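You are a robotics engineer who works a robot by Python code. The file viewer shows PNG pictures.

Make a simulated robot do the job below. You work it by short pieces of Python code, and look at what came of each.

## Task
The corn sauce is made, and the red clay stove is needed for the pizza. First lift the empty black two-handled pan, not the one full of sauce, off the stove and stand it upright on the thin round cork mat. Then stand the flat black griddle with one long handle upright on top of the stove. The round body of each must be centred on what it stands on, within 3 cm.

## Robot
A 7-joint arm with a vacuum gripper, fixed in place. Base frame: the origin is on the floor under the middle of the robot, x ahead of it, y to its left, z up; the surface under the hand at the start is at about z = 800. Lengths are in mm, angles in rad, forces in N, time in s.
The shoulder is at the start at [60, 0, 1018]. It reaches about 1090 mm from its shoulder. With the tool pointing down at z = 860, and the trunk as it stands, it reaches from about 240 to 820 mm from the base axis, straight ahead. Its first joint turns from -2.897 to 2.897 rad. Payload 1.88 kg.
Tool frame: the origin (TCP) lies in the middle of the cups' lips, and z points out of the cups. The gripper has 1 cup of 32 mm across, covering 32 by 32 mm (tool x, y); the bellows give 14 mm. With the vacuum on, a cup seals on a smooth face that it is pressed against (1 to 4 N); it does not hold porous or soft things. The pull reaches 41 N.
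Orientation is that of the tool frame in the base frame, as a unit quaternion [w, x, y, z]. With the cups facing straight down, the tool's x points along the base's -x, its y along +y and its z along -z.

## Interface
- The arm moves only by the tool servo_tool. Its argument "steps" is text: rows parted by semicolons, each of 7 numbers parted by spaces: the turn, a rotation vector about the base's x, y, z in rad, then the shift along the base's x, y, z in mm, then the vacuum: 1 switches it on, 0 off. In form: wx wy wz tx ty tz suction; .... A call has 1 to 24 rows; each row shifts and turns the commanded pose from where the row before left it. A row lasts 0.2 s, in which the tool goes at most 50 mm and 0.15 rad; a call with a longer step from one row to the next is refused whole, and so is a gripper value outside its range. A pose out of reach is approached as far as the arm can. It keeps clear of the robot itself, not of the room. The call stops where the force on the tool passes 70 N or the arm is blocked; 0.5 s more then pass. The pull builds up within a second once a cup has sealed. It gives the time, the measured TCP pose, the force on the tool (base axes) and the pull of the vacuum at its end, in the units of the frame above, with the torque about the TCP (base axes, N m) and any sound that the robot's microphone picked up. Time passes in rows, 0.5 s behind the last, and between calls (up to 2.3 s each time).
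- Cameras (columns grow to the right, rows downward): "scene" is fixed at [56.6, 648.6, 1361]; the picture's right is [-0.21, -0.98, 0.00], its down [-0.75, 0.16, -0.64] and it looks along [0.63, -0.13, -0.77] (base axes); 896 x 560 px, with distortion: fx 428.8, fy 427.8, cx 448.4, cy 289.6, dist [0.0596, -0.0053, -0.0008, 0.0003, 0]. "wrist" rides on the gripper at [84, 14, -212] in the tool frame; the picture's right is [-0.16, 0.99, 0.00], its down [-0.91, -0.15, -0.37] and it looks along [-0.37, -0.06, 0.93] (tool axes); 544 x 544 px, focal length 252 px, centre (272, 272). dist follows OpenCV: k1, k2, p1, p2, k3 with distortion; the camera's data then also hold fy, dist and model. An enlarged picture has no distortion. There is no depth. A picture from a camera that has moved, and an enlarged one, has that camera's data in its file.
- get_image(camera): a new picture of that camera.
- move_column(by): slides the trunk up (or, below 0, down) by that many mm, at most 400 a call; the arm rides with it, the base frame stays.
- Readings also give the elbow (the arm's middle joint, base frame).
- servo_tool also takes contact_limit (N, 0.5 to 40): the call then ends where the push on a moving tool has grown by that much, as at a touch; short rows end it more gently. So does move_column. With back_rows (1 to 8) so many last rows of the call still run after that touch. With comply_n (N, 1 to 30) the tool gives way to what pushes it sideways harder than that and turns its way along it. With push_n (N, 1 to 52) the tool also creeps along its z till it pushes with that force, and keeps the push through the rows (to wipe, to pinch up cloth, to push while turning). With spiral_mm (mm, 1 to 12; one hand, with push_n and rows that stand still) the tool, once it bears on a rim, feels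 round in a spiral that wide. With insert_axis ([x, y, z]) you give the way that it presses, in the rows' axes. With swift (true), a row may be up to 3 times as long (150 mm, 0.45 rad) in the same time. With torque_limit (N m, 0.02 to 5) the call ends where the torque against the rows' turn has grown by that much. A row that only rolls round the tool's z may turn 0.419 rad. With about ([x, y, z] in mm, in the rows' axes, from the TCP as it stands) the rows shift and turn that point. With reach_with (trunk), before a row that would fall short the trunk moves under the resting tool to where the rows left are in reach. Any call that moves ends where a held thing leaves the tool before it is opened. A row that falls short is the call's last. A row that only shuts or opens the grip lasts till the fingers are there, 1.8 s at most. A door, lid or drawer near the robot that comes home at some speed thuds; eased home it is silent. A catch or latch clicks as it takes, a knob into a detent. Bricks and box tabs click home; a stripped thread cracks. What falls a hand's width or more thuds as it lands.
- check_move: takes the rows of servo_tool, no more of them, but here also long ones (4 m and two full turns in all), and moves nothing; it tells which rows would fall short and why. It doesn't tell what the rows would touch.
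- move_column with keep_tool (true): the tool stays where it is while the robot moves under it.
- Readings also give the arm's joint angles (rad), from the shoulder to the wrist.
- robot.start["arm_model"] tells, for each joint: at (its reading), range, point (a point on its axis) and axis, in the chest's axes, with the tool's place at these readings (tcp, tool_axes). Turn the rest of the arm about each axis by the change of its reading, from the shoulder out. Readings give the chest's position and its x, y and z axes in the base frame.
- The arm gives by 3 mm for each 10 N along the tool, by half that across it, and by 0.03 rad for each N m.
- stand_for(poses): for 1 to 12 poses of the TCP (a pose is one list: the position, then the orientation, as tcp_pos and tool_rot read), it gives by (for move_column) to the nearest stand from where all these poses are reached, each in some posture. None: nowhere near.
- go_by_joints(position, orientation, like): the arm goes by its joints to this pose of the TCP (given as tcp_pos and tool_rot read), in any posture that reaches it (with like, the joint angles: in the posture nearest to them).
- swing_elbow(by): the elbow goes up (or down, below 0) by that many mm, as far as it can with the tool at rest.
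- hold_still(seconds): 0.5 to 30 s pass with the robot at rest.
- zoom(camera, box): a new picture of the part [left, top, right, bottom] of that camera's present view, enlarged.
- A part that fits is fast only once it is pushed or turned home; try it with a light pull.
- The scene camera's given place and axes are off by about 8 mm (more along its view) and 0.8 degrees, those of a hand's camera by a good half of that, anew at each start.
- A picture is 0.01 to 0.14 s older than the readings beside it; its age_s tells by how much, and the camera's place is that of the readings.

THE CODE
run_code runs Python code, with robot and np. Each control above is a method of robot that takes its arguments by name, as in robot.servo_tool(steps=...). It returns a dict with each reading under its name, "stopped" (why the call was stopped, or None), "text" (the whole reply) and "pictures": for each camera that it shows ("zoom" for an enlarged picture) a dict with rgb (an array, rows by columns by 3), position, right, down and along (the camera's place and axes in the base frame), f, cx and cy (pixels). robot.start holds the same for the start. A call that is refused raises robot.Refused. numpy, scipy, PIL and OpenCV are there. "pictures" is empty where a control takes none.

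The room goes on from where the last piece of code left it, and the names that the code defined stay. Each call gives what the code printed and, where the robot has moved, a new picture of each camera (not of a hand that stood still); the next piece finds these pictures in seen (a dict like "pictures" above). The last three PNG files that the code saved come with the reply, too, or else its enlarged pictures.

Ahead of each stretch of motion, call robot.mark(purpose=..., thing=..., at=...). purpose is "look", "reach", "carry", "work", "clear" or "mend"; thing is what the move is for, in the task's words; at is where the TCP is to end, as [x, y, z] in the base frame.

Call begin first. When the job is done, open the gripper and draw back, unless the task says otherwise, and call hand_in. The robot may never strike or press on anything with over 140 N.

Request:
begin()

```text
The code runs in /workdir/runs/start0.
time_s: 0.0
tcp_pos: [384.1, 272.5, 1020.8]
tool_rot: [-0.001, 0.0, 1.0, 0.001]
contact_force: [-0.1, 0.1, 0.1]
ft_torque: [-0.04, 0.02, 0.0]
pull: 0.1
joint angles: [-0.7, -0.148, 0.333, 1.688, -0.44, 1.51, 0.26]
elbow: [94.5, 30.6, 1401.4]
trunk travel left (down, up): [-461.0, 129.0]
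chest position: [-0.3, 1.1, 1017.8]
chest axes: [[1.0, 0.0004, 0.0], [-0.0004, 1.0, -0.0007], [0.0, 0.0007, 1.0]]
at 0 s; pictures: scene, wrist
```

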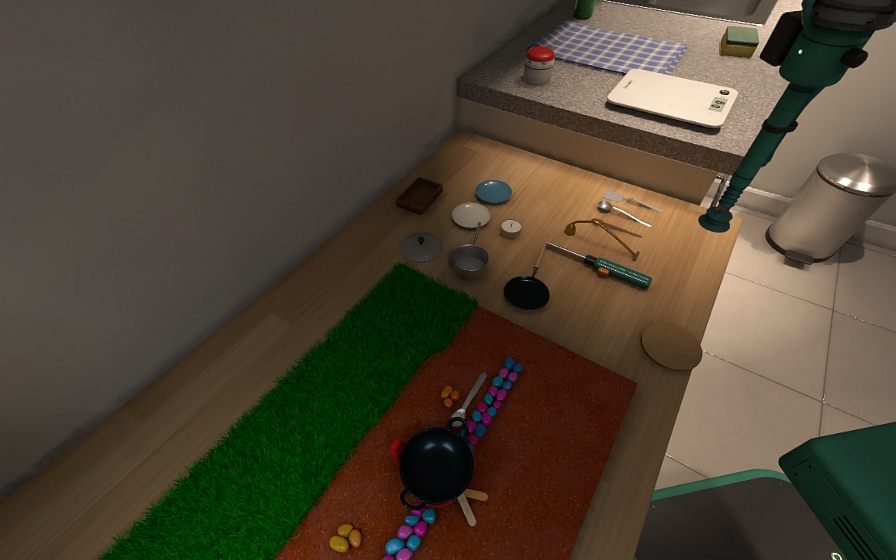

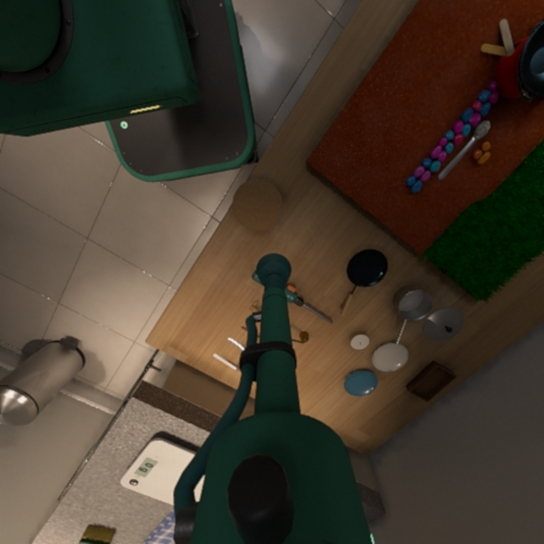

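```python
from PIL import Image
import cv2
print(robot.start.keys())
for k,p in robot.start['pictures'].items():
    print(k,{a:b for a,b in p.items() if a!='rgb'})
print(robot.start['arm_model'])
z1=robot.zoom(camera='scene',box=[370,390,520,540])
z2=robot.zoom(camera='scene',box=[470,220,590,340])
z3=robot.zoom(camera='scene',box=[620,295,730,405])
for z in (z1,z2,z3):
    print(z['text']); p=z['pictures']['zoom']; print(p['rgb'].shape,{a:b for a,b in p.items() if a!='rgb'})
```

```text
dict_keys(['stopped', 'text', 'time_s', 'tcp_pos', 'tool_rot', 'contact_force', 'ft_torque', 'pull', 'joint angles', 'elbow', 'trunk travel left (down, up)', 'chest position', 'chest axes', 'pictures', 'arm_model'])
scene {'position': array([  56.6,  648.6, 1361. ]), 'right': array([-0.2052, -0.9787,  0.    ]), 'down': array([-0.7498,  0.1572, -0.6427]), 'along': array([ 0.6291, -0.1319, -0.7661]), 'f': 428.8, 'cx': 448.4, 'cy': 289.6, 'fy': 427.8, 'dist': array([ 0.0596, -0.0053, -0.0008,  0.0003,  0.    ]), 'model': 'radial', 'age_s': 0.117}
wrist {'position': array([ 299.3,  288.3, 1232.6]), 'right': array([ 0.1652,  0.9863, -0.0031]), 'down': array([ 0.9144, -0.1519,  0.3752]), 'along': array([ 0.3695, -0.0648, -0.927 ]), 'f': 252.3, 'cx': 272.0, 'cy': 272.0, 'age_s': 0.115}
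{'at': [-0.70023, -0.14905, 0.33318, 1.68704, -0.43982, 1.50988, 0.25988], 'range': [[-2.86234, 2.86234], [-1.46608, 2.05949], [-0.45379, 1.65806], [0.03491, 2.56563], [-2.86234, 2.86234], [-2.86234, 2.86234], [-3.00197, 3.00197]], 'point': [[60.0, -0.6, -172.4], [60.0, -0.7, 0.6], [37.4, -19.8, 196.6], [94.9, 28.4, 384.4], [193.3, 111.3, 386.0], [383.3, 271.5, 309.2], [383.3, 271.5, 239.2]], 'axis': [[0.0, 0.0007, -1.0], [-0.6444, 0.7647, 0.0005], [-0.6444, 0.7647, 0.0005], [-0.6444, 0.7647, 0.0005], [0.7305, 0.6157, -0.2953], [-0.2229, 0.8371, -0.4996], [0.0, 0.0007, -1.0]], 'slides': [False, False, False, False, False, False, False], 'tcp': [383.3, 271.7, 3.2], 'tool_axes': [[-1.0, -0.0004, 0.0], [-0.0004, 1.0, 0.0007], [0.0, 0.0007, -1.0]]}
3.85 times; it has an f, cx and cy of its own
(563, 896, 3) {'position': array([  56.6,  648.6, 1361. ]), 'right': array([-0.2052, -0.9787,  0.    ]), 'down': array([-0.7498,  0.1572, -0.6427]), 'along': array([ 0.6291, -0.1319, -0.7661]), 'f': 1649.0, 'cx': 460.8, 'cy': -385.3, 'age_s': 0.117}
4.69 times; it has an f, cx and cy of its own
(563, 896, 3) {'position': array([  56.6,  648.6, 1361. ]), 'right': array([-0.2052, -0.9787,  0.    ]), 'down': array([-0.7498,  0.1572, -0.6427]), 'along': array([ 0.6291, -0.1319, -0.7661]), 'f': 2011.2, 'cx': 67.7, 'cy': 326.3, 'age_s': 0.117}
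5.17 times; it has an f, cx and cy of its own
(563, 896, 3) {'position': array([  56.6,  648.6, 1361. ]), 'right': array([-0.2052, -0.9787,  0.    ]), 'down': array([-0.7498,  0.1572, -0.6427]), 'along': array([ 0.6291, -0.1319, -0.7661]), 'f': 2219.0, 'cx': -701.7, 'cy': -28.2, 'age_s': 0.117}
at 0 s; pictures: 002_zoom.png, 003_zoom.png, 004_zoom.png
```

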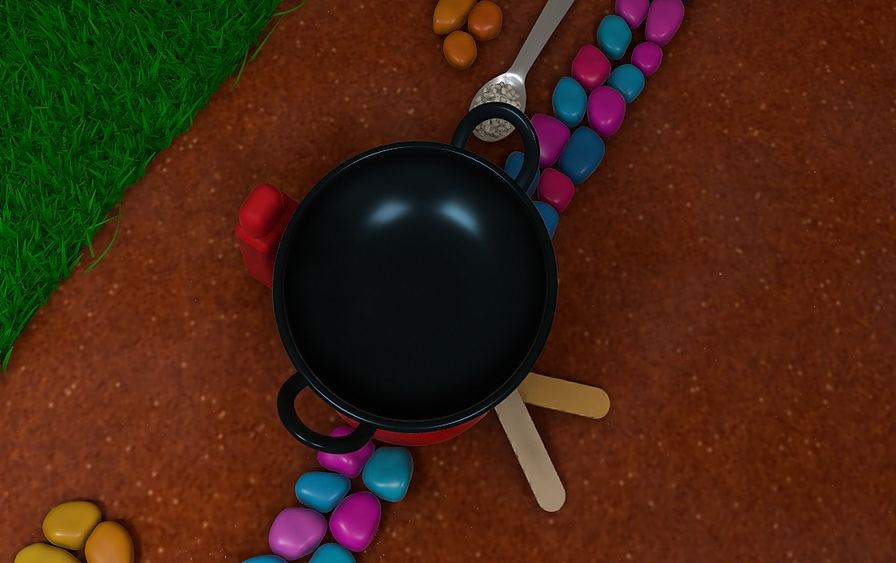

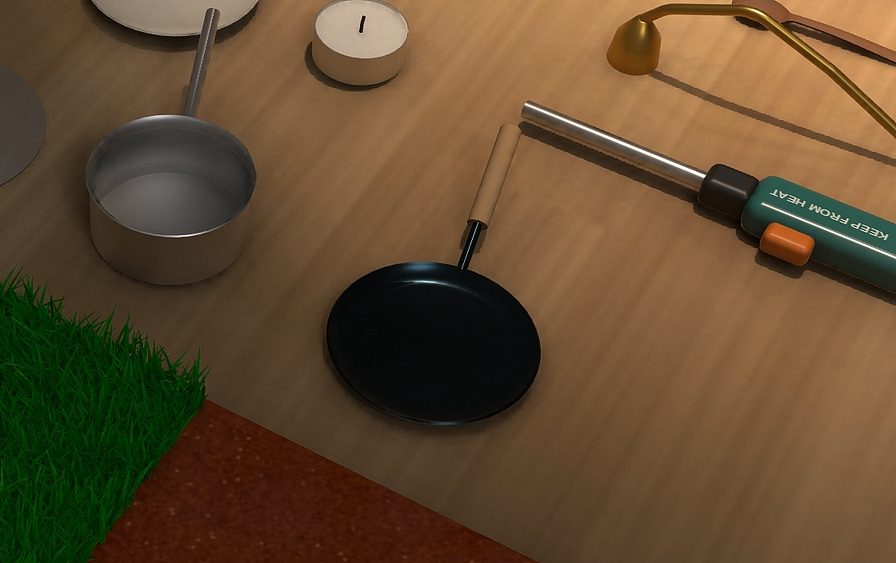

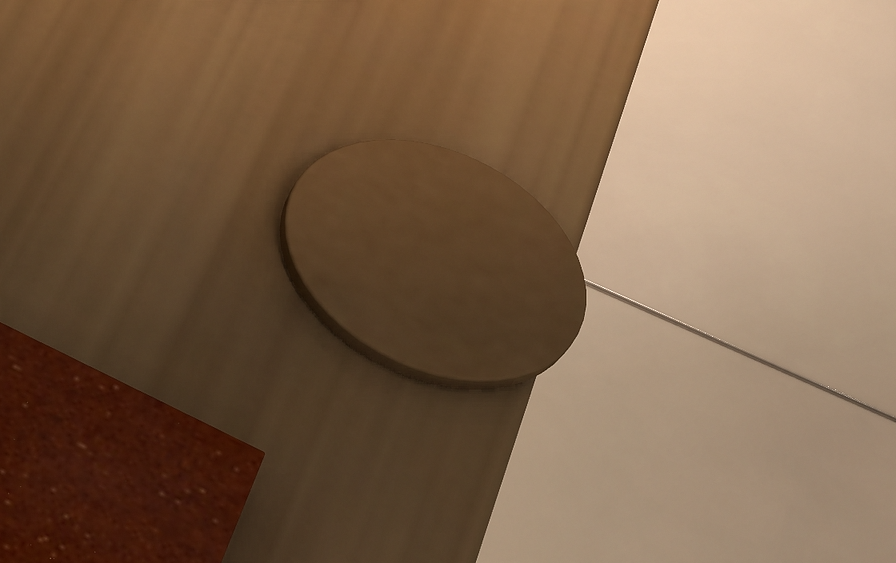

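```python
S1,S2,S3=[z['pictures']['zoom'] for z in (z1,z2,z3)]
W1=robot.zoom(camera='wrist',box=[444,10,544,110])['pictures']['zoom']
W2=robot.zoom(camera='wrist',box=[310,230,410,330])['pictures']['zoom']
W3=robot.zoom(camera='wrist',box=[215,140,325,250])['pictures']['zoom']
for p in (W1,W2,W3): print(p['rgb'].shape,{a:b for a,b in p.items() if a!='rgb'})
```

```text
(544, 544, 3) {'position': array([ 299.3,  288.3, 1232.6]), 'right': array([ 0.1652,  0.9863, -0.0031]), 'down': array([ 0.9144, -0.1519,  0.3752]), 'along': array([ 0.3695, -0.0648, -0.927 ]), 'f': 1372.5, 'cx': -935.7, 'cy': 1425.3, 'age_s': 0.115}
(544, 544, 3) {'position': array([ 299.3,  288.3, 1232.6]), 'right': array([ 0.1652,  0.9863, -0.0031]), 'down': array([ 0.9144, -0.1519,  0.3752]), 'along': array([ 0.3695, -0.0648, -0.927 ]), 'f': 1372.5, 'cx': -206.7, 'cy': 228.5, 'age_s': 0.115}
(544, 544, 3) {'position': array([ 299.3,  288.3, 1232.6]), 'right': array([ 0.1652,  0.9863, -0.0031]), 'down': array([ 0.9144, -0.1519,  0.3752]), 'along': array([ 0.3695, -0.0648, -0.927 ]), 'f': 1247.8, 'cx': 281.9, 'cy': 652.8, 'age_s': 0.115}
at 0 s; pictures: 005_zoom.png, 006_zoom.png, 007_zoom.png
```

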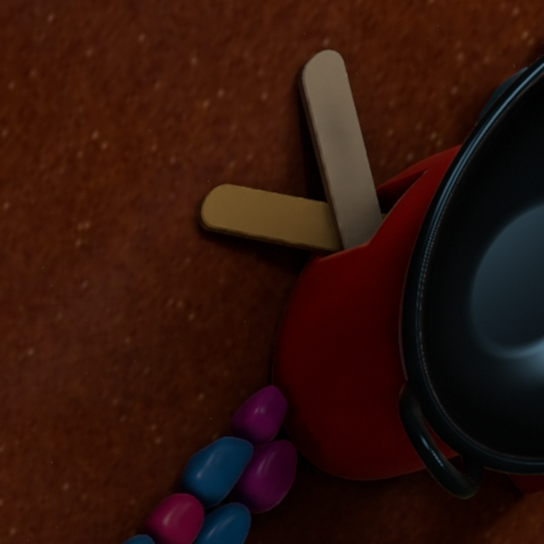

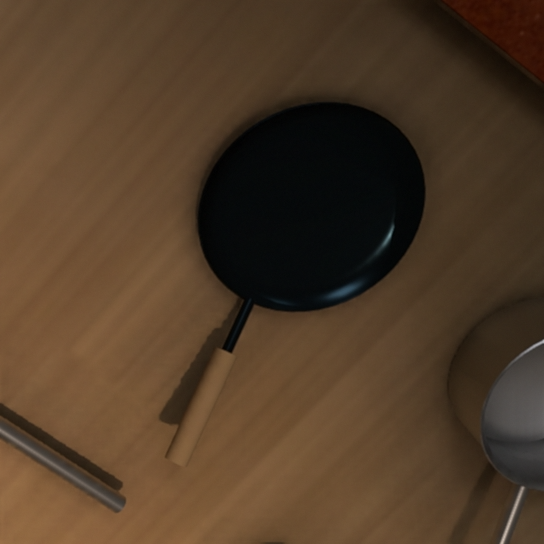

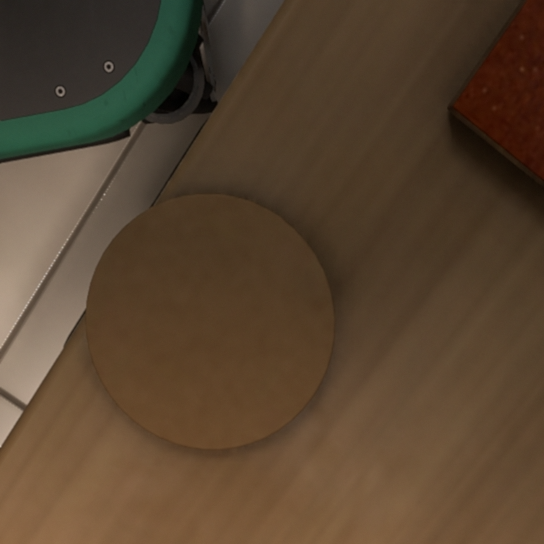

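```python
def ray(p,u,v):
    if 'dist' in p:
        K=np.array([[p['f'],0,p['cx']],[0,p['fy'],p['cy']],[0,0,1]])
        x,y=cv2.undistortPoints(np.array([[[u,v]]],float),K,np.array(p['dist']))[0,0]
    else:
        x=(u-p['cx'])/p['f'];y=(v-p['cy'])/p['f']
    d=x*np.array(p['right'])+y*np.array(p['down'])+np.array(p['along'])
    return np.array(p['position']),d/np.linalg.norm(d)
def onz(p,u,v,z):
    o,d=ray(p,u,v);return o+d*(z-o[2])/d[2]
def tri(*obs):
    A=np.zeros((3,3));b=np.zeros(3);R=[ray(*o) for o in obs]
    for o,d in R:
        M=np.eye(3)-np.outer(d,d);A+=M;b+=M@o
    X=np.linalg.solve(A,b)
    return X.round(1),[round(float(np.linalg.norm(np.cross(X-o,d))),1) for o,d in R]
def proj(p,X):
    X=np.atleast_2d(X)-p['position']
    c=np.stack([X@p['right'],X@p['down'],X@p['along']],1)
    if 'dist' in p:
        K=np.array([[p['f'],0,p['cx']],[0,p['fy'],p['cy']],[0,0,1]])
        return cv2.projectPoints(c,np.zeros(3),np.zeros(3),K,np.array(p['dist']))[0][:,0]
    return np.stack([p['cx']+p['f']*c[:,0]/c[:,2],p['cy']+p['f']*c[:,1]/c[:,2]],1)
S0=robot.start['pictures']['scene'];W0=robot.start['pictures']['wrist']
print('board corner',tri((S3,265,453),(W3,450,108)))
print('mat c',tri((S3,435,260),(W3,210,321)))
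print('griddle c',tri((S2,433,343),(W2,312,206)))
print('griddle handle end',tri((S2,511,126),(W2,176,462)))
print('griddle handle start',tri((S2,478,223),(W2,227,350)))
print('lighter tip',tri((S2,525,109),(W2,122,504)))
print('stick1',tri((S1,553,511),(W1,322,51)))
print('stick2',tri((S1,609,404),(W1,202,207)))
print('pan handle',tri((S1,505,106),(W1,428,460)))
print('candle',tri((S0,511,226),(W0,360,342)))
print('table corner',tri((S0,742,217),(W0,146,341)))
print('tcp',proj(S0,robot.start['tcp_pos']),proj(W0,robot.start['tcp_pos']))
for z in (860,880,900,920):
    pts=[onz(S1,*q,z) for q in [(274,290),(557,285),(415,142),(415,431)]]
    print(z,np.round(pts),np.mean(pts,0))
Z=robot.zoom(camera='scene',box=[660,160,780,260])['pictures']['zoom']
print(proj(Z,robot.start['tcp_pos']))
ZW=robot.zoom(camera='wrist',box=[225,225,325,325])['pictures']['zoom']
print(proj(ZW,robot.start['tcp_pos']))
```

```text
board corner (array([290.3, 336. , 815. ]), [7.2, 7.2])
mat c (array([341.9, 250.9, 805. ]), [7.0, 7.0])
griddle c (array([484.4, 427.5, 805.7]), [5.3, 5.3])
griddle handle end (array([561.9, 372.9, 828.1]), [4.2, 4.2])
griddle handle start (array([529.5, 395.4, 813.8]), [4.7, 4.7])
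lighter tip (array([585.7, 355.9, 812.3]), [5.0, 5.0])
stick1 (array([166.3, 602.5, 813. ]), [7.4, 7.4])
stick2 (array([191.7, 578.4, 813.6]), [7.6, 7.6])
pan handle (array([263.6, 593.3, 873.5]), [3.4, 3.4])
candle (array([638.8, 406.6, 816.1]), [3.7, 3.7])
table corner (array([563.7, -12. , 821.8]), [3.8, 3.8])
tcp [[703.80569145 216.62690324]] [[270.98725225 272.52267933]]
860 [[225. 670. 860.]
 [209. 588. 860.]
 [260. 621. 860.]
 [178. 636. 860.]] [218.07289548 628.49695351 860.        ]
880 [[218. 669. 880.]
 [203. 590. 880.]
 [252. 622. 880.]
 [174. 637. 880.]] [211.6268717  629.29947034 880.        ]
900 [[211. 668. 900.]
 [197. 592. 900.]
 [244. 623. 900.]
 [169. 637. 900.]] [205.18084793 630.10198716 900.        ]
920 [[205. 667. 920.]
 [191. 595. 920.]
 [236. 624. 920.]
 [164. 638. 920.]] [198.73482416 630.90450399 920.        ]
[[365.79410981 318.40598168]]
[[250.19070041 258.54335072]]
at 0 s; pictures: 008_zoom.png, 009_zoom.png
```

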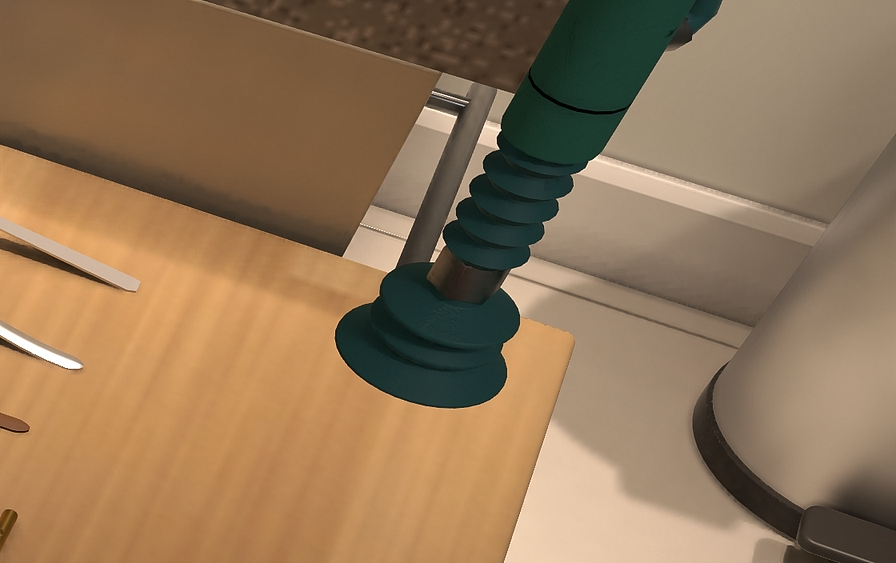

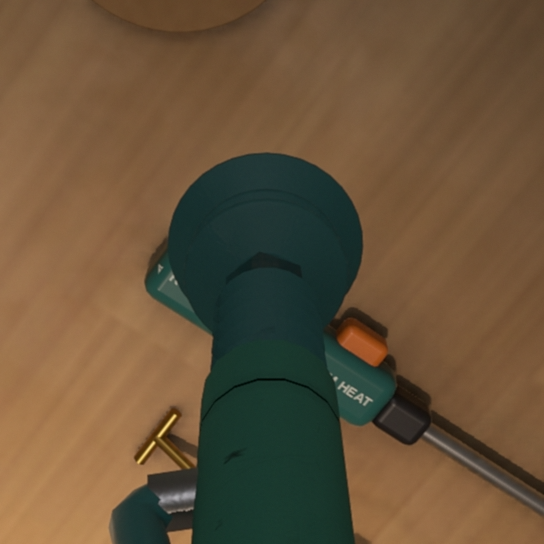

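```python
from scipy.ndimage import map_coordinates, gaussian_filter
from scipy.optimize import least_squares
from scipy.spatial.transform import Rotation as Rot
def edgepts(p,seed,w=6,n=72,keep=None,gam=0.5):
    e=cv2.fitEllipse(np.array(seed,np.float32))
    img=gaussian_filter((p['rgb'].astype(float)/255)**gam,(1,1,0))
    (cx,cy),(a,b),th=e;th=np.radians(th);R=np.array([[np.cos(th),-np.sin(th)],[np.sin(th),np.cos(th)]])
    out=[]
    for t in np.linspace(0,2*np.pi,n,endpoint=False):
        q=np.array([cx,cy])+R@[a/2*np.cos(t),b/2*np.sin(t)]
        nn=R@[np.cos(t)/a,np.sin(t)/b];nn/=np.linalg.norm(nn)
        if keep and not keep(*q): continue
        if not(w<q[0]<img.shape[1]-w and w<q[1]<img.shape[0]-w): continue
        s=np.arange(-w,w+.01,.25);P=q+np.outer(s,nn)
        v=np.stack([map_coordinates(img[...,c],[P[:,1],P[:,0]],order=3) for c in range(3)],1)
        g=np.linalg.norm(np.gradient(v,axis=0),axis=1)
        out.append(P[np.argmax(g)]+0.5)
    return np.array(out)
def show(p,pts,gam=0.6):
    im=((p['rgb']/255.)**gam*255).astype(np.uint8).copy()
    for q in pts: cv2.circle(im,(int(q[0]),int(q[1])),1,(0,255,0),-1)
    return im
E={}
E['cupS']=edgepts(Z,[(335,335),(345,312),(350,369),(400,399),(450,408),(495,395),(507,370)],keep=lambda u,v:(v>360 or u<362))
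E['cupW']=edgepts(ZW,[(168,243),(190,187),(265,153),(335,180),(362,238),(355,275),(176,278)],w=4,keep=lambda u,v:v<235 or(u>300 and v<270))
E['matS']=edgepts(S3,[(286,222),(320,156),(390,139),(500,170),(577,254),(586,300),(540,373),(470,381),(380,352),(305,280)],w=4)
E['matW']=edgepts(W3,[(86,318),(120,231),(205,194),(295,228),(334,322),(300,411),(215,449),(125,413)],w=4)
E['grS']=edgepts(S2,[(327,330),(350,285),(420,262),(495,281),(541,350),(515,404),(450,424),(370,400)],w=4)
E['grW']=edgepts(W2,[(198,220),(235,143),(325,102),(400,130),(425,190),(385,271),(295,311),(225,283)],w=4)
E['panS']=edgepts(S1,[(273,290),(310,191),(415,141),(510,177),(558,285),(522,382),(415,433),(315,392)],w=4)
Image.fromarray(np.vstack([np.hstack([show(Z,E['cupS']),show(S3,E['matS'])]),np.hstack([show(S2,E['grS']),show(S1,E['panS'])])])).save('a.png')
Image.fromarray(np.hstack([show(ZW,E['cupW']),show(W3,E['matW']),show(W2,E['grW'])])).save('b.png')
Image.fromarray(cv2.resize(show(W1,[],0.45),None,fx=2,fy=2)).save('c.png')
```

```text
at 0 s; pictures: a.png, b.png, c.png
```

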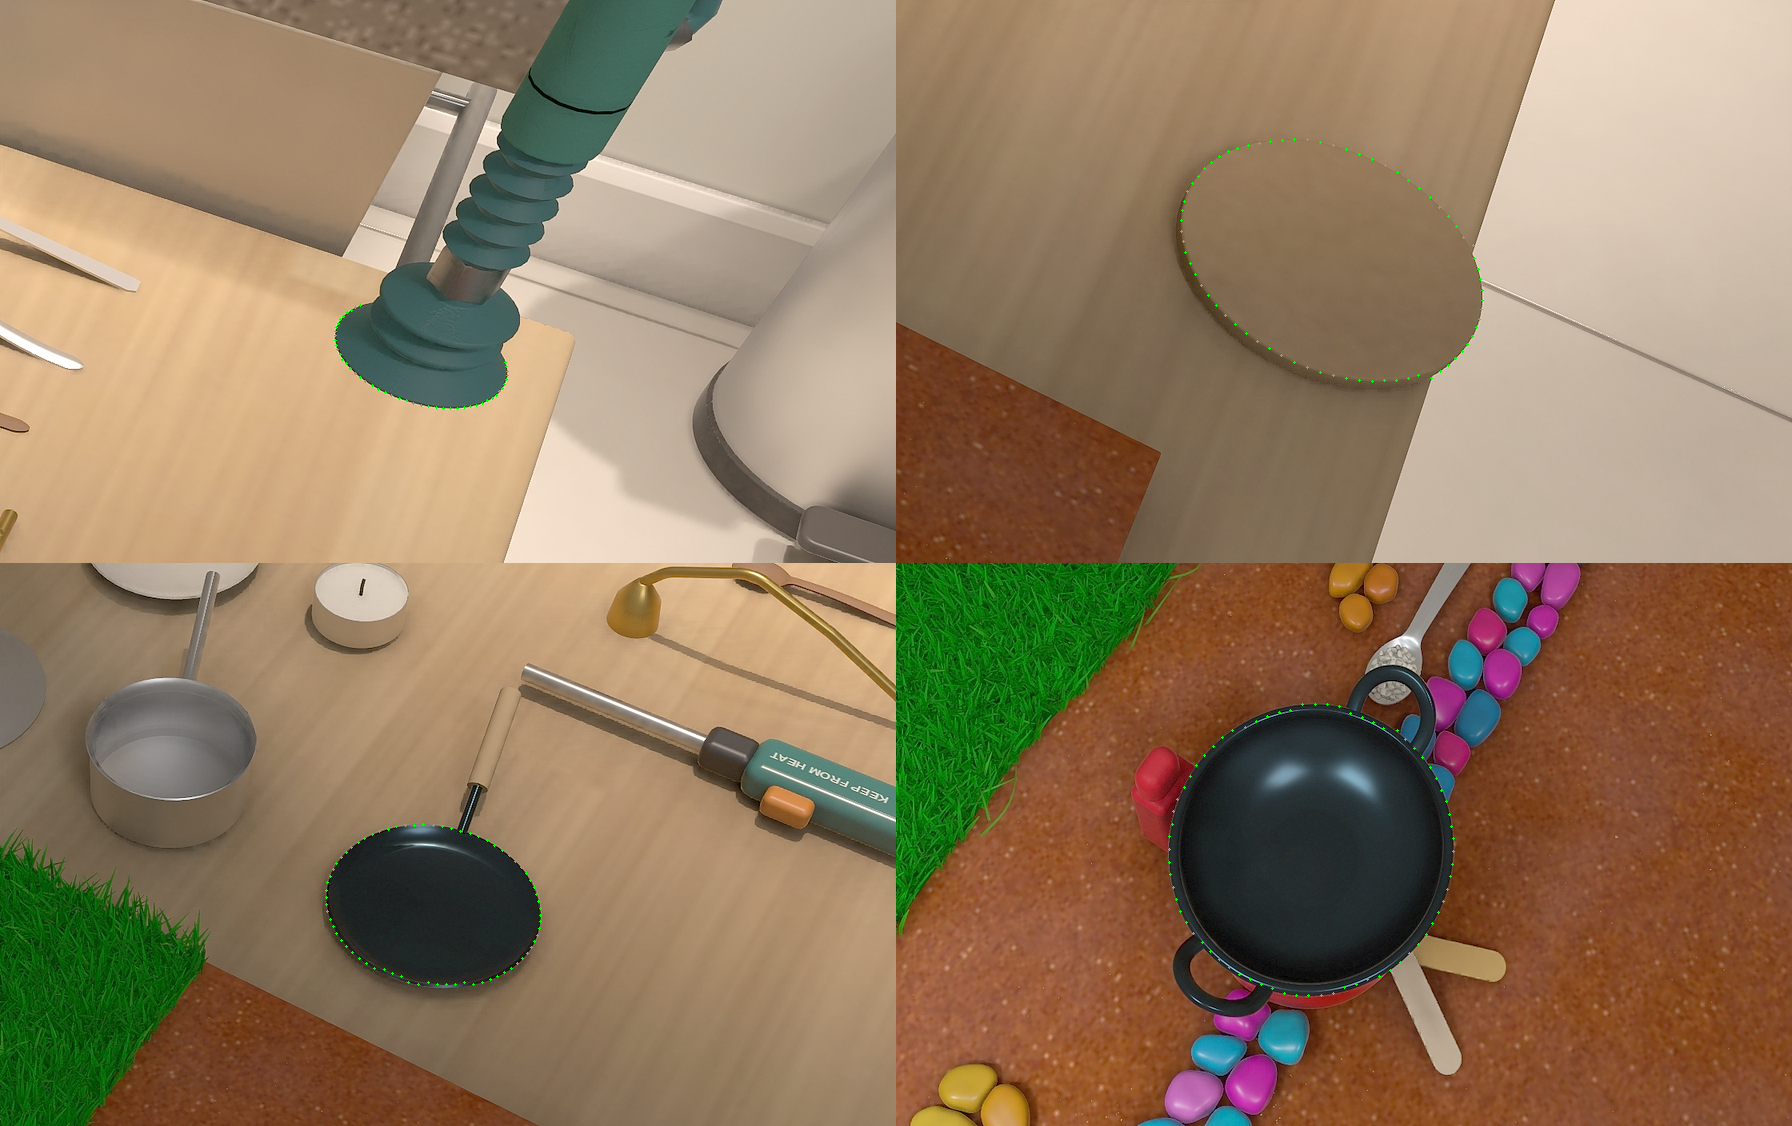

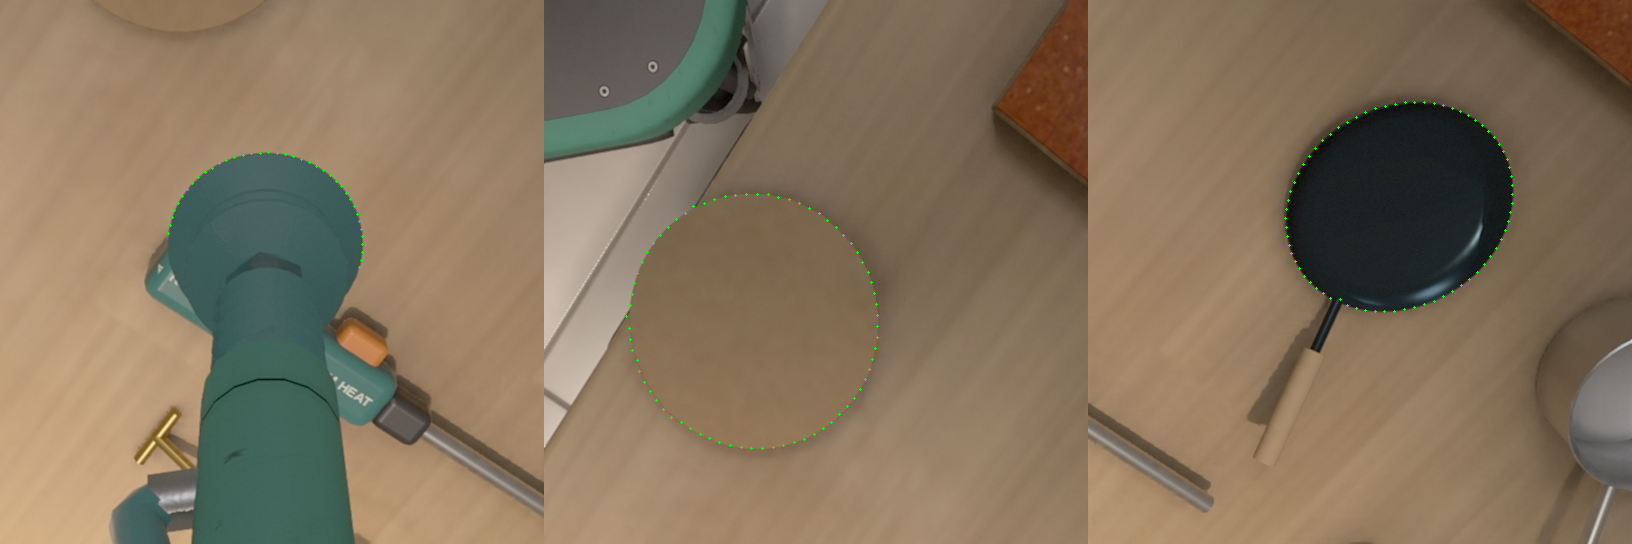

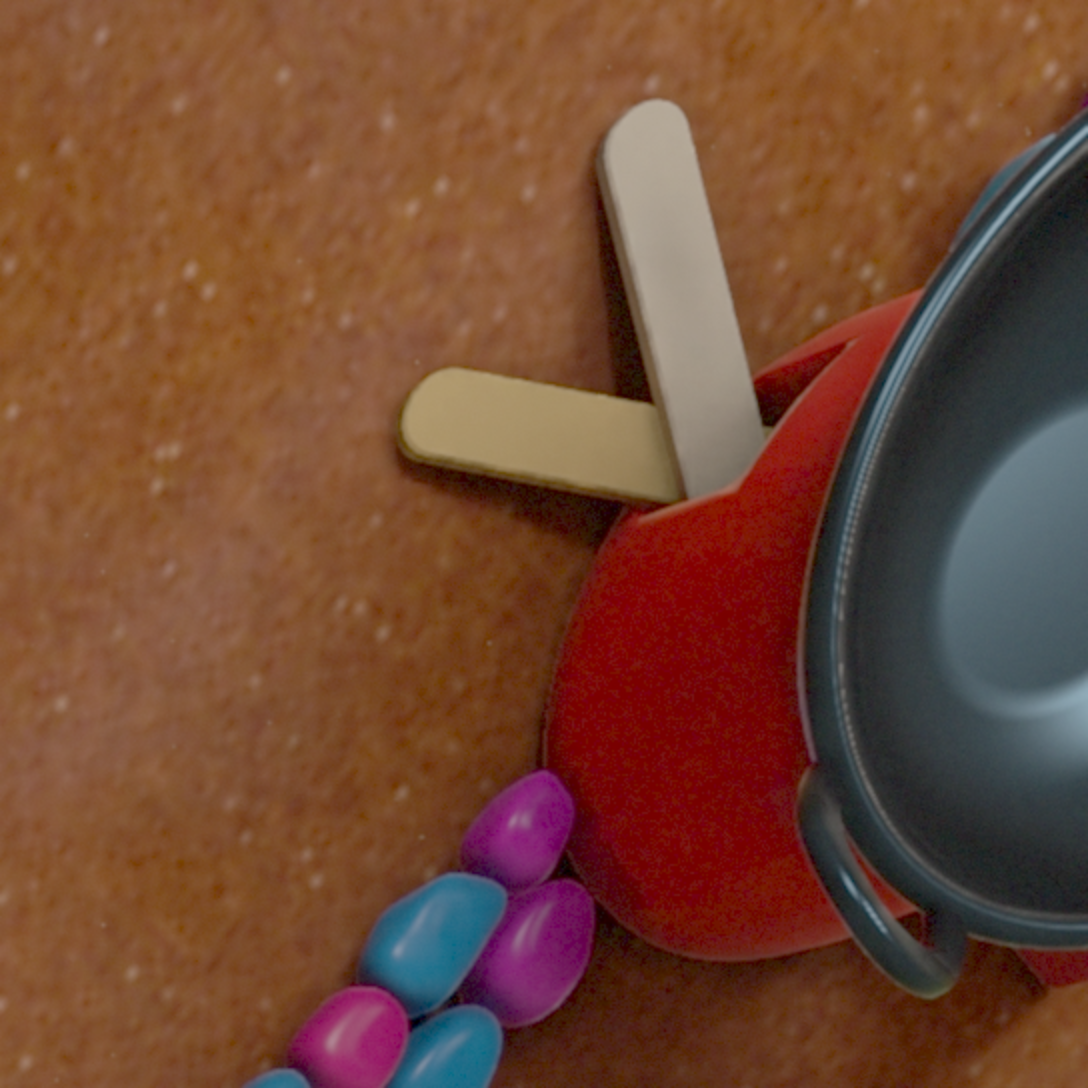

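```python
S4=robot.zoom(camera='scene',box=[390,170,540,270])['pictures']['zoom']
W4=robot.zoom(camera='wrist',box=[340,285,470,415])['pictures']['zoom']
S5=robot.zoom(camera='scene',box=[420,350,560,440])['pictures']['zoom']
W5=robot.zoom(camera='wrist',box=[398,95,503,200])['pictures']['zoom']
S6=robot.zoom(camera='scene',box=[600,40,770,140])['pictures']['zoom']
W6=robot.zoom(camera='wrist',box=[100,410,210,520])['pictures']['zoom']
def pair(a,b,n):
    B=np.zeros((563,544,3),np.uint8);B[:544]=show(b,[],0.7)
    Image.fromarray(np.hstack([show(a,[],0.7),np.zeros((563,104,3),np.uint8),B])).save(n)
pair(S4,W4,'a.png');pair(S5,W5,'b.png');pair(S6,W6,'c.png')
```

```text
at 0 s; pictures: a.png, b.png, c.png
```

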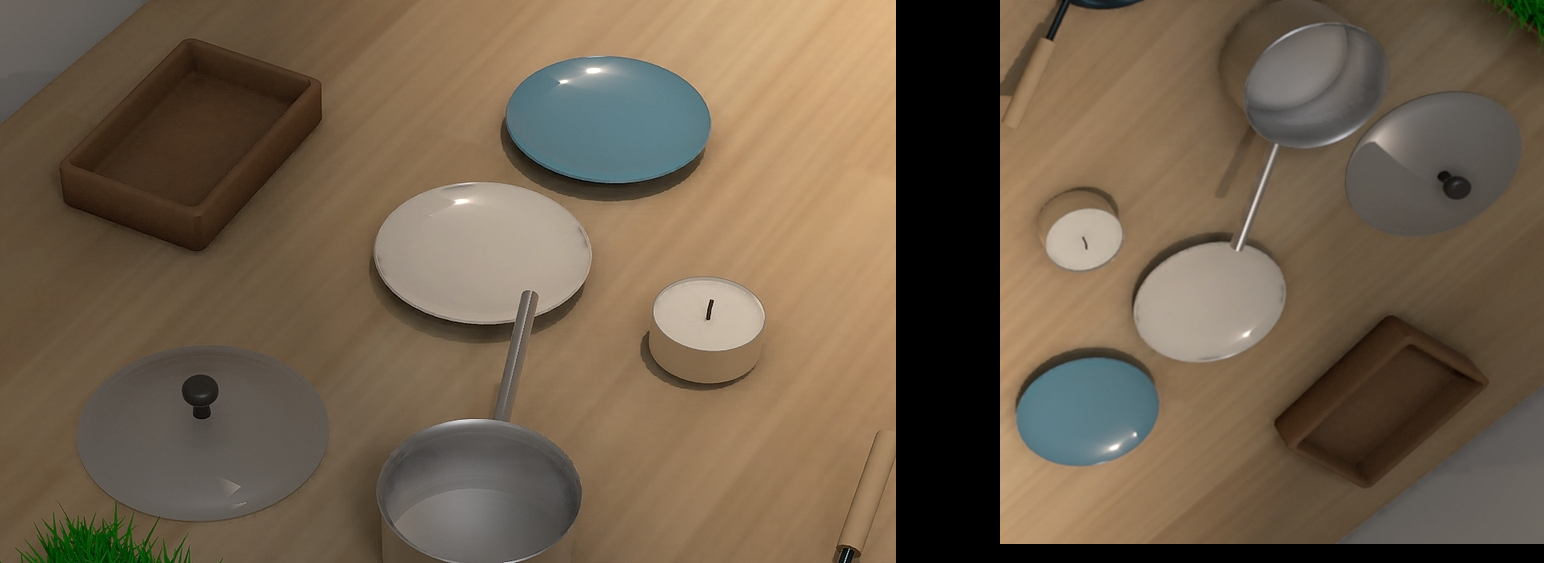

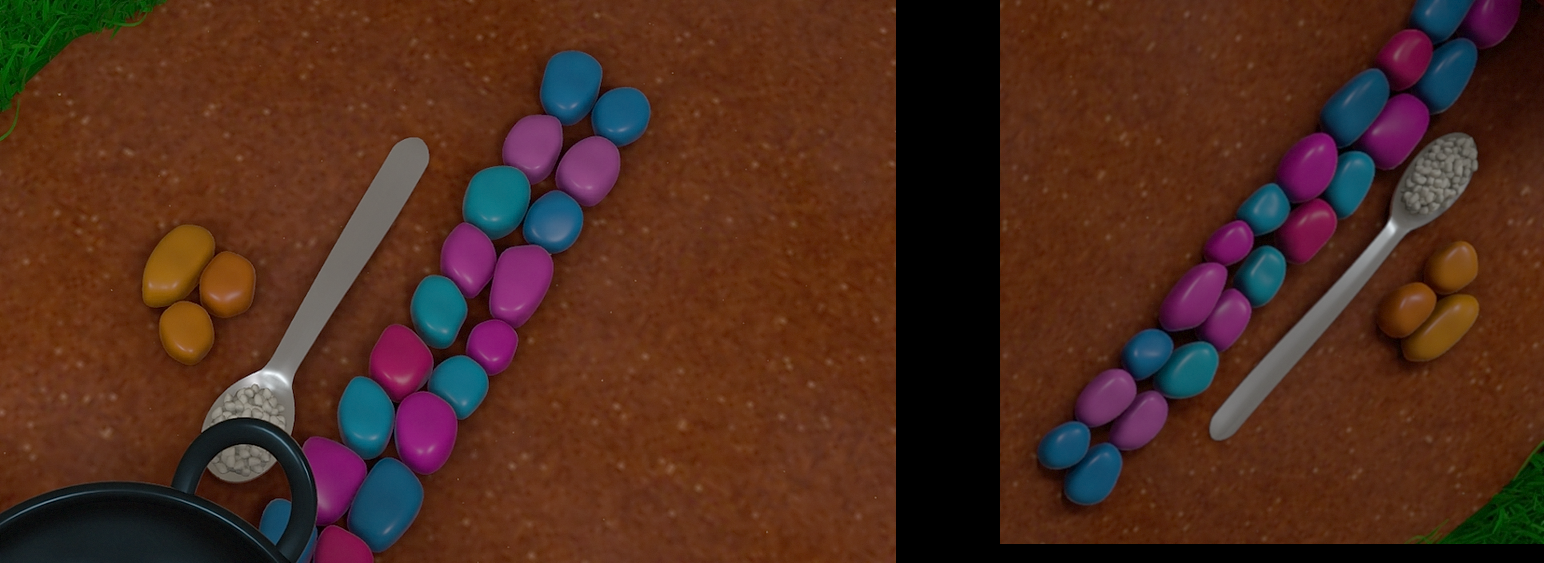

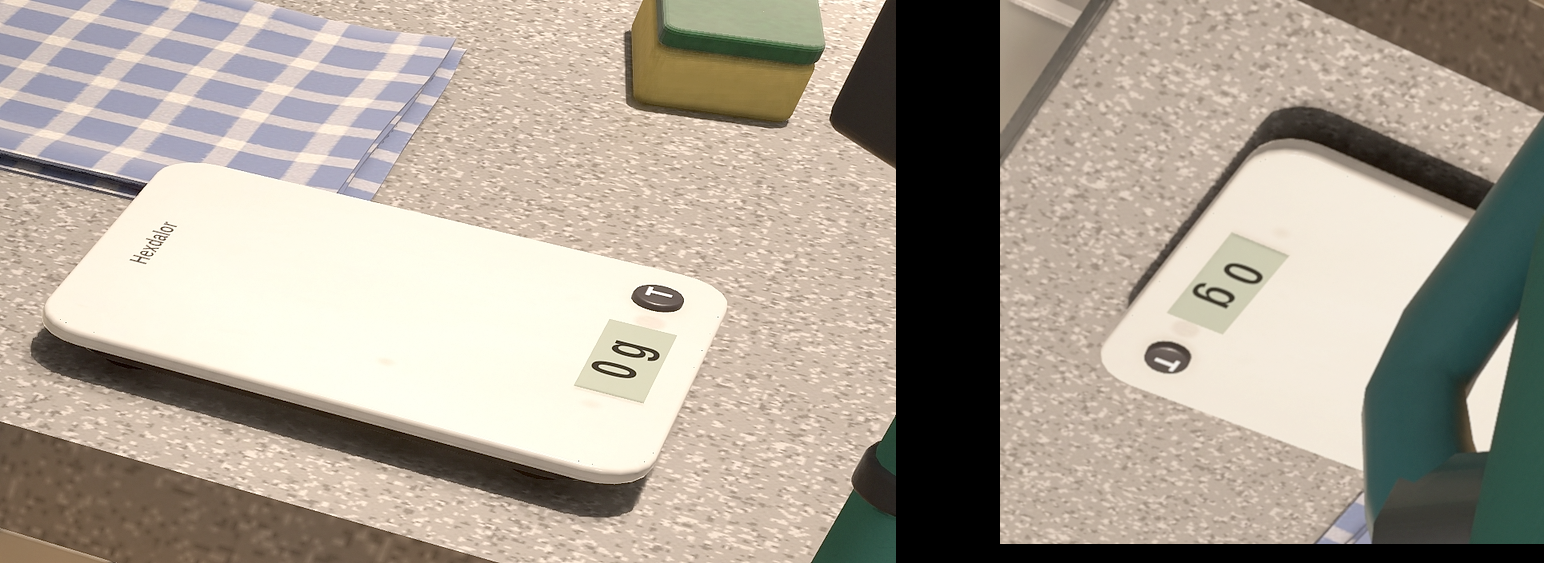

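```python
E['panW']=np.array([(1086,110),(1000,194),(925,290),(866,400),(822,530),(805,660),(1000,942),(1086,951)])/2
PTS={
'corner':[(S3,265,453),(W3,450,108)],
'hend':[(S2,511,127),(W2,176,462)],
'hstart':[(S2,478,223),(W2,227,350)],
'stick1':[(S1,553,510),(W1,323,51)],
'stick2':[(S1,609,404),(W1,202,208)],
'wick':[(S4,708.5,319),(W4,83,237)],
'wicktop':[(S4,711,301),(W4,86,249)],
'knob':[(S4,200,390),(W4,457,188)],
'pothandle':[(S4,530,293),(W4,237,248)],
'spoon':[(S5,418,139),(W5,214,438)],
'p1':[(S5,621,116),(W5,64,445)],
'p2':[(S5,186,333),(W5,452,267)],
'p3':[(S5,492,347),(W5,229,243)],
'p4':[(S5,553,222),(W5,148,354)],
'd1':[(S6,609,319),(W6,222,334)],
'd2':[(S6,677,335),(W6,167,311)],
'd3':[(S6,645,404),(W6,232,233)],
'd4':[(S6,574,386),(W6,290,256)],
}
st=robot.start
CUPS=[(Z,E['cupS'],np.array(st['tcp_pos'])),(ZW,E['cupW'],np.array(st['tcp_pos']))]
CIR={'mat':([342,251,805,44],[(S3,E['matS']),(W3,E['matW'])]),
'gr':([484,427,806,36],[(S2,E['grS']),(W2,E['grW'])]),
'pan':([213,629,875,42],[(S1,E['panS']),(W1,E['panW'])])}
def isS(p): return np.allclose(p['position'],S0['position'])
def cor(p,c=None):
    c=CAL if c is None else c
    d=c[:6] if isS(p) else c[6:12]
    M=np.stack([p['right'],p['down'],p['along']],1)
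    M2=M@Rot.from_rotvec(d[3:]/1000).as_matrix()
    q=dict(p);q['position']=p['position']+M@d[:3];q['right'],q['down'],q['along']=M2.T
    return q
def rays(p,P):
    P=np.asarray(P,float)
    return np.outer((P[:,0]-p['cx'])/p['f'],p['right'])+np.outer((P[:,1]-p['cy'])/p['f'],p['down'])+p['along']
def circres(p,P,c):
    D=rays(p,P);X=p['position']+D*((c[2]-p['position'][2])/D[:,2])[:,None]
    return np.hypot(X[:,0]-c[0],X[:,1]-c[1])-c[3]
def BA():
    pk=list(PTS);ck=list(CIR)
    x0=np.concatenate([np.zeros(12),[16]]+[tri(*PTS[k])[0] for k in pk]+[CIR[k][0] for k in ck])
    def f(x):
        r=[x[:12]/np.array([5,5,8,9,9,9,3,3,4,5,5,5]),[(x[12]-16)/0.2]]
        i=13
        for k in pk:
            for p,u,v in PTS[k]:
                r.append((proj(cor(p,x),x[i:i+3])[0]-[u,v])/1.8)
            i+=3
        for k in ck:
            for p,P in CIR[k][1]: r.append(circres(cor(p,x),P,x[i:i+4])/(0.25*np.sqrt(len(P))))
            i+=4
        for p,P,t in CUPS: r.append(circres(cor(p,x),P,[*t,x[12]])/(0.2*np.sqrt(len(P))))
        return np.concatenate(r)
    s=least_squares(f,x0,loss='soft_l1')
    x=s.x;sd=np.sqrt(np.diag(np.linalg.inv(s.jac.T@s.jac)))
    print('cost',s.cost,'cal',x[:13].round(1));i=13;out={}
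    for k in pk: out[k]=x[i:i+3];print(k,x[i:i+3].round(1),tri(*[(cor(p,x),u,v) for p,u,v in PTS[k]])[1]);i+=3
    for k in ck: out[k]=x[i:i+4];print(k,x[i:i+4].round(1),sd[i:i+4].round(1));i+=4
    return x[:12],out
CAL,OUT=BA()
```

```text
cost 11.62268227127262 cal [-1.4 -7.9 18.6  5.5  1.5  1.1 -3.1  1.6  0.5 -2.4  2.3 -1.5 16.2]
corner [298.7 336.4 820.3] [0.1, 0.1]
hend [569.3 372.5 828.7] [0.3, 0.3]
hstart [536.3 395.  815.9] [0.3, 0.3]
stick1 [177.  597.  822.6] [0.3, 0.3]
stick2 [201.7 573.9 822.2] [0.1, 0.1]
wick [644.8 405.9 816.8] [0.0, 0.0]
wicktop [646.7 405.2 823. ] [0.1, 0.1]
knob [641.4 576.7 821. ] [0.1, 0.1]
pothandle [644.  468.3 839.6] [0.3, 0.3]
spoon [356.5 534.3 821.8] [0.0, 0.0]
p1 [351.1 489.4 824.8] [0.2, 0.2]
p2 [320.7 594.4 824.8] [0.0, 0.0]
p3 [304.5 532.6 824.6] [0.1, 0.1]
p4 [329.5 511.8 824.8] [0.2, 0.2]
d1 [807.  -49.1 930.3] [0.1, 0.1]
d2 [787.6 -63.4 931.9] [0.3, 0.3]
d3 [745.3 -21.6 932.5] [0.3, 0.3]
d4 [762.9  -5.5 931.8] [0.2, 0.2]
mat [351.4 251.7 809.5  41.3] [1.1 1.1 2.7 0.5]
gr [491.8 426.4 809.6  37.1] [1.9 2.2 2.8 0.5]
pan [233.8 625.7 869.6  40.4] [2.5 4.1 2.5 0.5]
at 0 s; pictures: none, as the robot has not moved
```

```python
def Rof(r):
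    q=r['tool_rot'];return Rot.from_quat([q[1],q[2],q[3],q[0]])
RD=Rot.from_quat([0,1,0,0])
def path(ctrl,rot=np.zeros(3),vac=0,vmax=42,n=None):
    C=np.array(ctrl,float);t=np.linspace(0,1,400)
    from scipy.interpolate import BSpline
    k=min(2,len(C)-1);kn=np.r_[[0]*k,np.linspace(0,1,len(C)-k+1),[1]*k]
    P=BSpline(kn,C,k)(t);s=np.r_[0,np.cumsum(np.linalg.norm(np.diff(P,axis=0),axis=1))]
    for m in ([n] if n else range(2,25)):
        v=np.minimum(1,np.minimum(np.arange(m)+.6,m-np.arange(m)-.4)/3.6);v/=v.sum()
        if v.max()*s[-1]<=vmax and v.max()*np.linalg.norm(rot)<.14: break
    u=np.r_[0,np.cumsum(v)]
    Q=np.stack([np.interp(u*s[-1],s,P[:,i]) for i in range(3)],1)
    return '; '.join(' '.join('%.4f'%a for a in rot*w)+' '+' '.join('%.2f'%a for a in d)+' %d'%vac for w,d in zip(v,np.diff(Q,axis=0)))
RT=Rot.from_rotvec([0,0,0.65])*RD
tgt=[232,625,925]
p0=np.array(st['tcp_pos'])
rows=path([p0,[236,616,1000],tgt],(RT*Rof(st).inv()).as_rotvec())
c=robot.check_move(steps=rows);print(c['text'])
print(robot.check_move(steps='0 0 0.65 -152 353 -95 0; 0 0 0 0 0 -85 0; 0 0 0 0 0 85 0; 0 0 0 119 -373 0 0; 0 0 0 0 0 -120 0;0 0 0 0 0 80 0; 0 0 0 140 175 0 0; 0 0 0 0 0 -85 0')['text'])
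print(rows)
```

```text
every row is in reach
every row is in reach
-0.0000 -0.0000 0.0102 -2.53 5.86 -0.36 0; -0.0001 -0.0001 0.0271 -6.74 15.63 -1.02 0; -0.0001 -0.0002 0.0440 -10.95 25.39 -1.83 0; -0.0001 -0.0002 0.0609 -15.15 35.13 -2.96 0; -0.0001 -0.0002 0.0609 -15.13 35.09 -3.54 0; -0.0001 -0.0002 0.0609 -15.10 35.02 -4.25 0; -0.0001 -0.0002 0.0609 -15.06 34.92 -5.14 0; -0.0001 -0.0002 0.0609 -14.99 34.75 -6.32 0; -0.0001 -0.0002 0.0609 -14.87 34.46 -7.97 0; -0.0001 -0.0002 0.0609 -14.62 33.88 -10.48 0; -0.0001 -0.0002 0.0609 -13.99 32.40 -14.95 0; -0.0001 -0.0002 0.0440 -8.80 20.36 -16.42 0; -0.0001 -0.0001 0.0271 -3.58 8.25 -14.35 0; -0.0000 -0.0000 0.0102 -0.59 1.35 -6.21 0
at 0 s; pictures: scene, wrist
```

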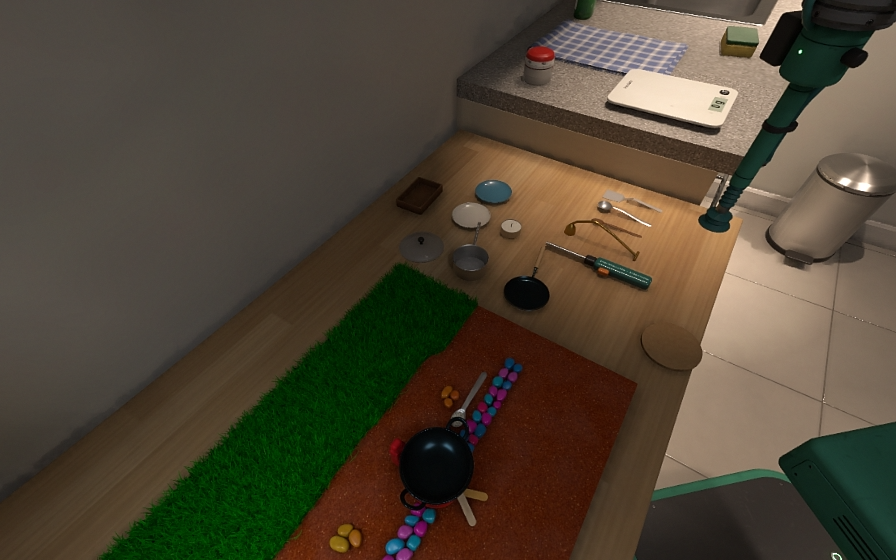

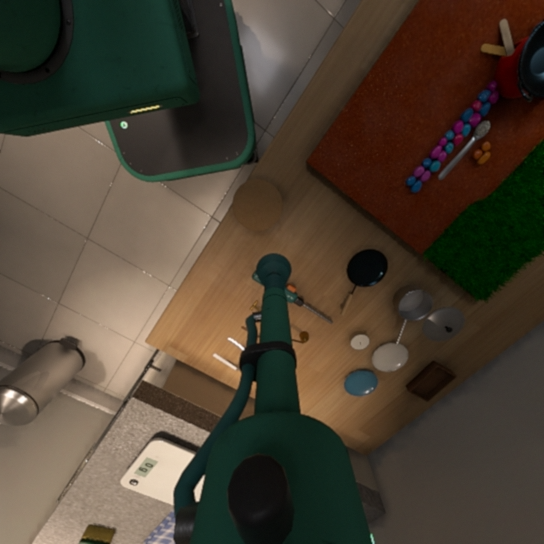

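```python
robot.mark(purpose='reach',thing='empty black two-handled pan',at=[232,625,848])
r=robot.servo_tool(steps=rows);print(r['text'])
r1=r
S7=robot.zoom(camera='scene',box=[370,390,520,540])['pictures']['zoom']
W7=robot.zoom(camera='wrist',box=[197,170,347,320])['pictures']['zoom']
Image.fromarray(show(S7,[])).save('a.png');Image.fromarray(cv2.resize(show(W7,[],0.5),None,fx=2,fy=2,interpolation=cv2.INTER_CUBIC)).save('b.png')
```

```text
time_s: 3.9
tcp_pos: [232.1, 624.1, 925.4]
tool_rot: [-0.001, -0.318, 0.948, -0.001]
contact_force: [-0.4, -0.1, -0.5]
ft_torque: [-0.03, 0.0, -0.03]
pull: 0.1
joint angles: [-1.3, 0.532, 0.25, 1.073, -0.449, 1.532, 0.204]
elbow: [131.6, 260.8, 1300.0]
joints allow a turn about the tool's z of: [2.793, -3.142]
trunk travel left (down, up): [-461.0, 129.0]
chest position: [-1.6, 1.9, 1017.9]
chest axes: [[1.0, 0.0, 0.0001], [0.0, 1.0, -0.0016], [-0.0001, 0.0016, 1.0]]
at 4 s; pictures: scene, wrist, a.png, b.png
```

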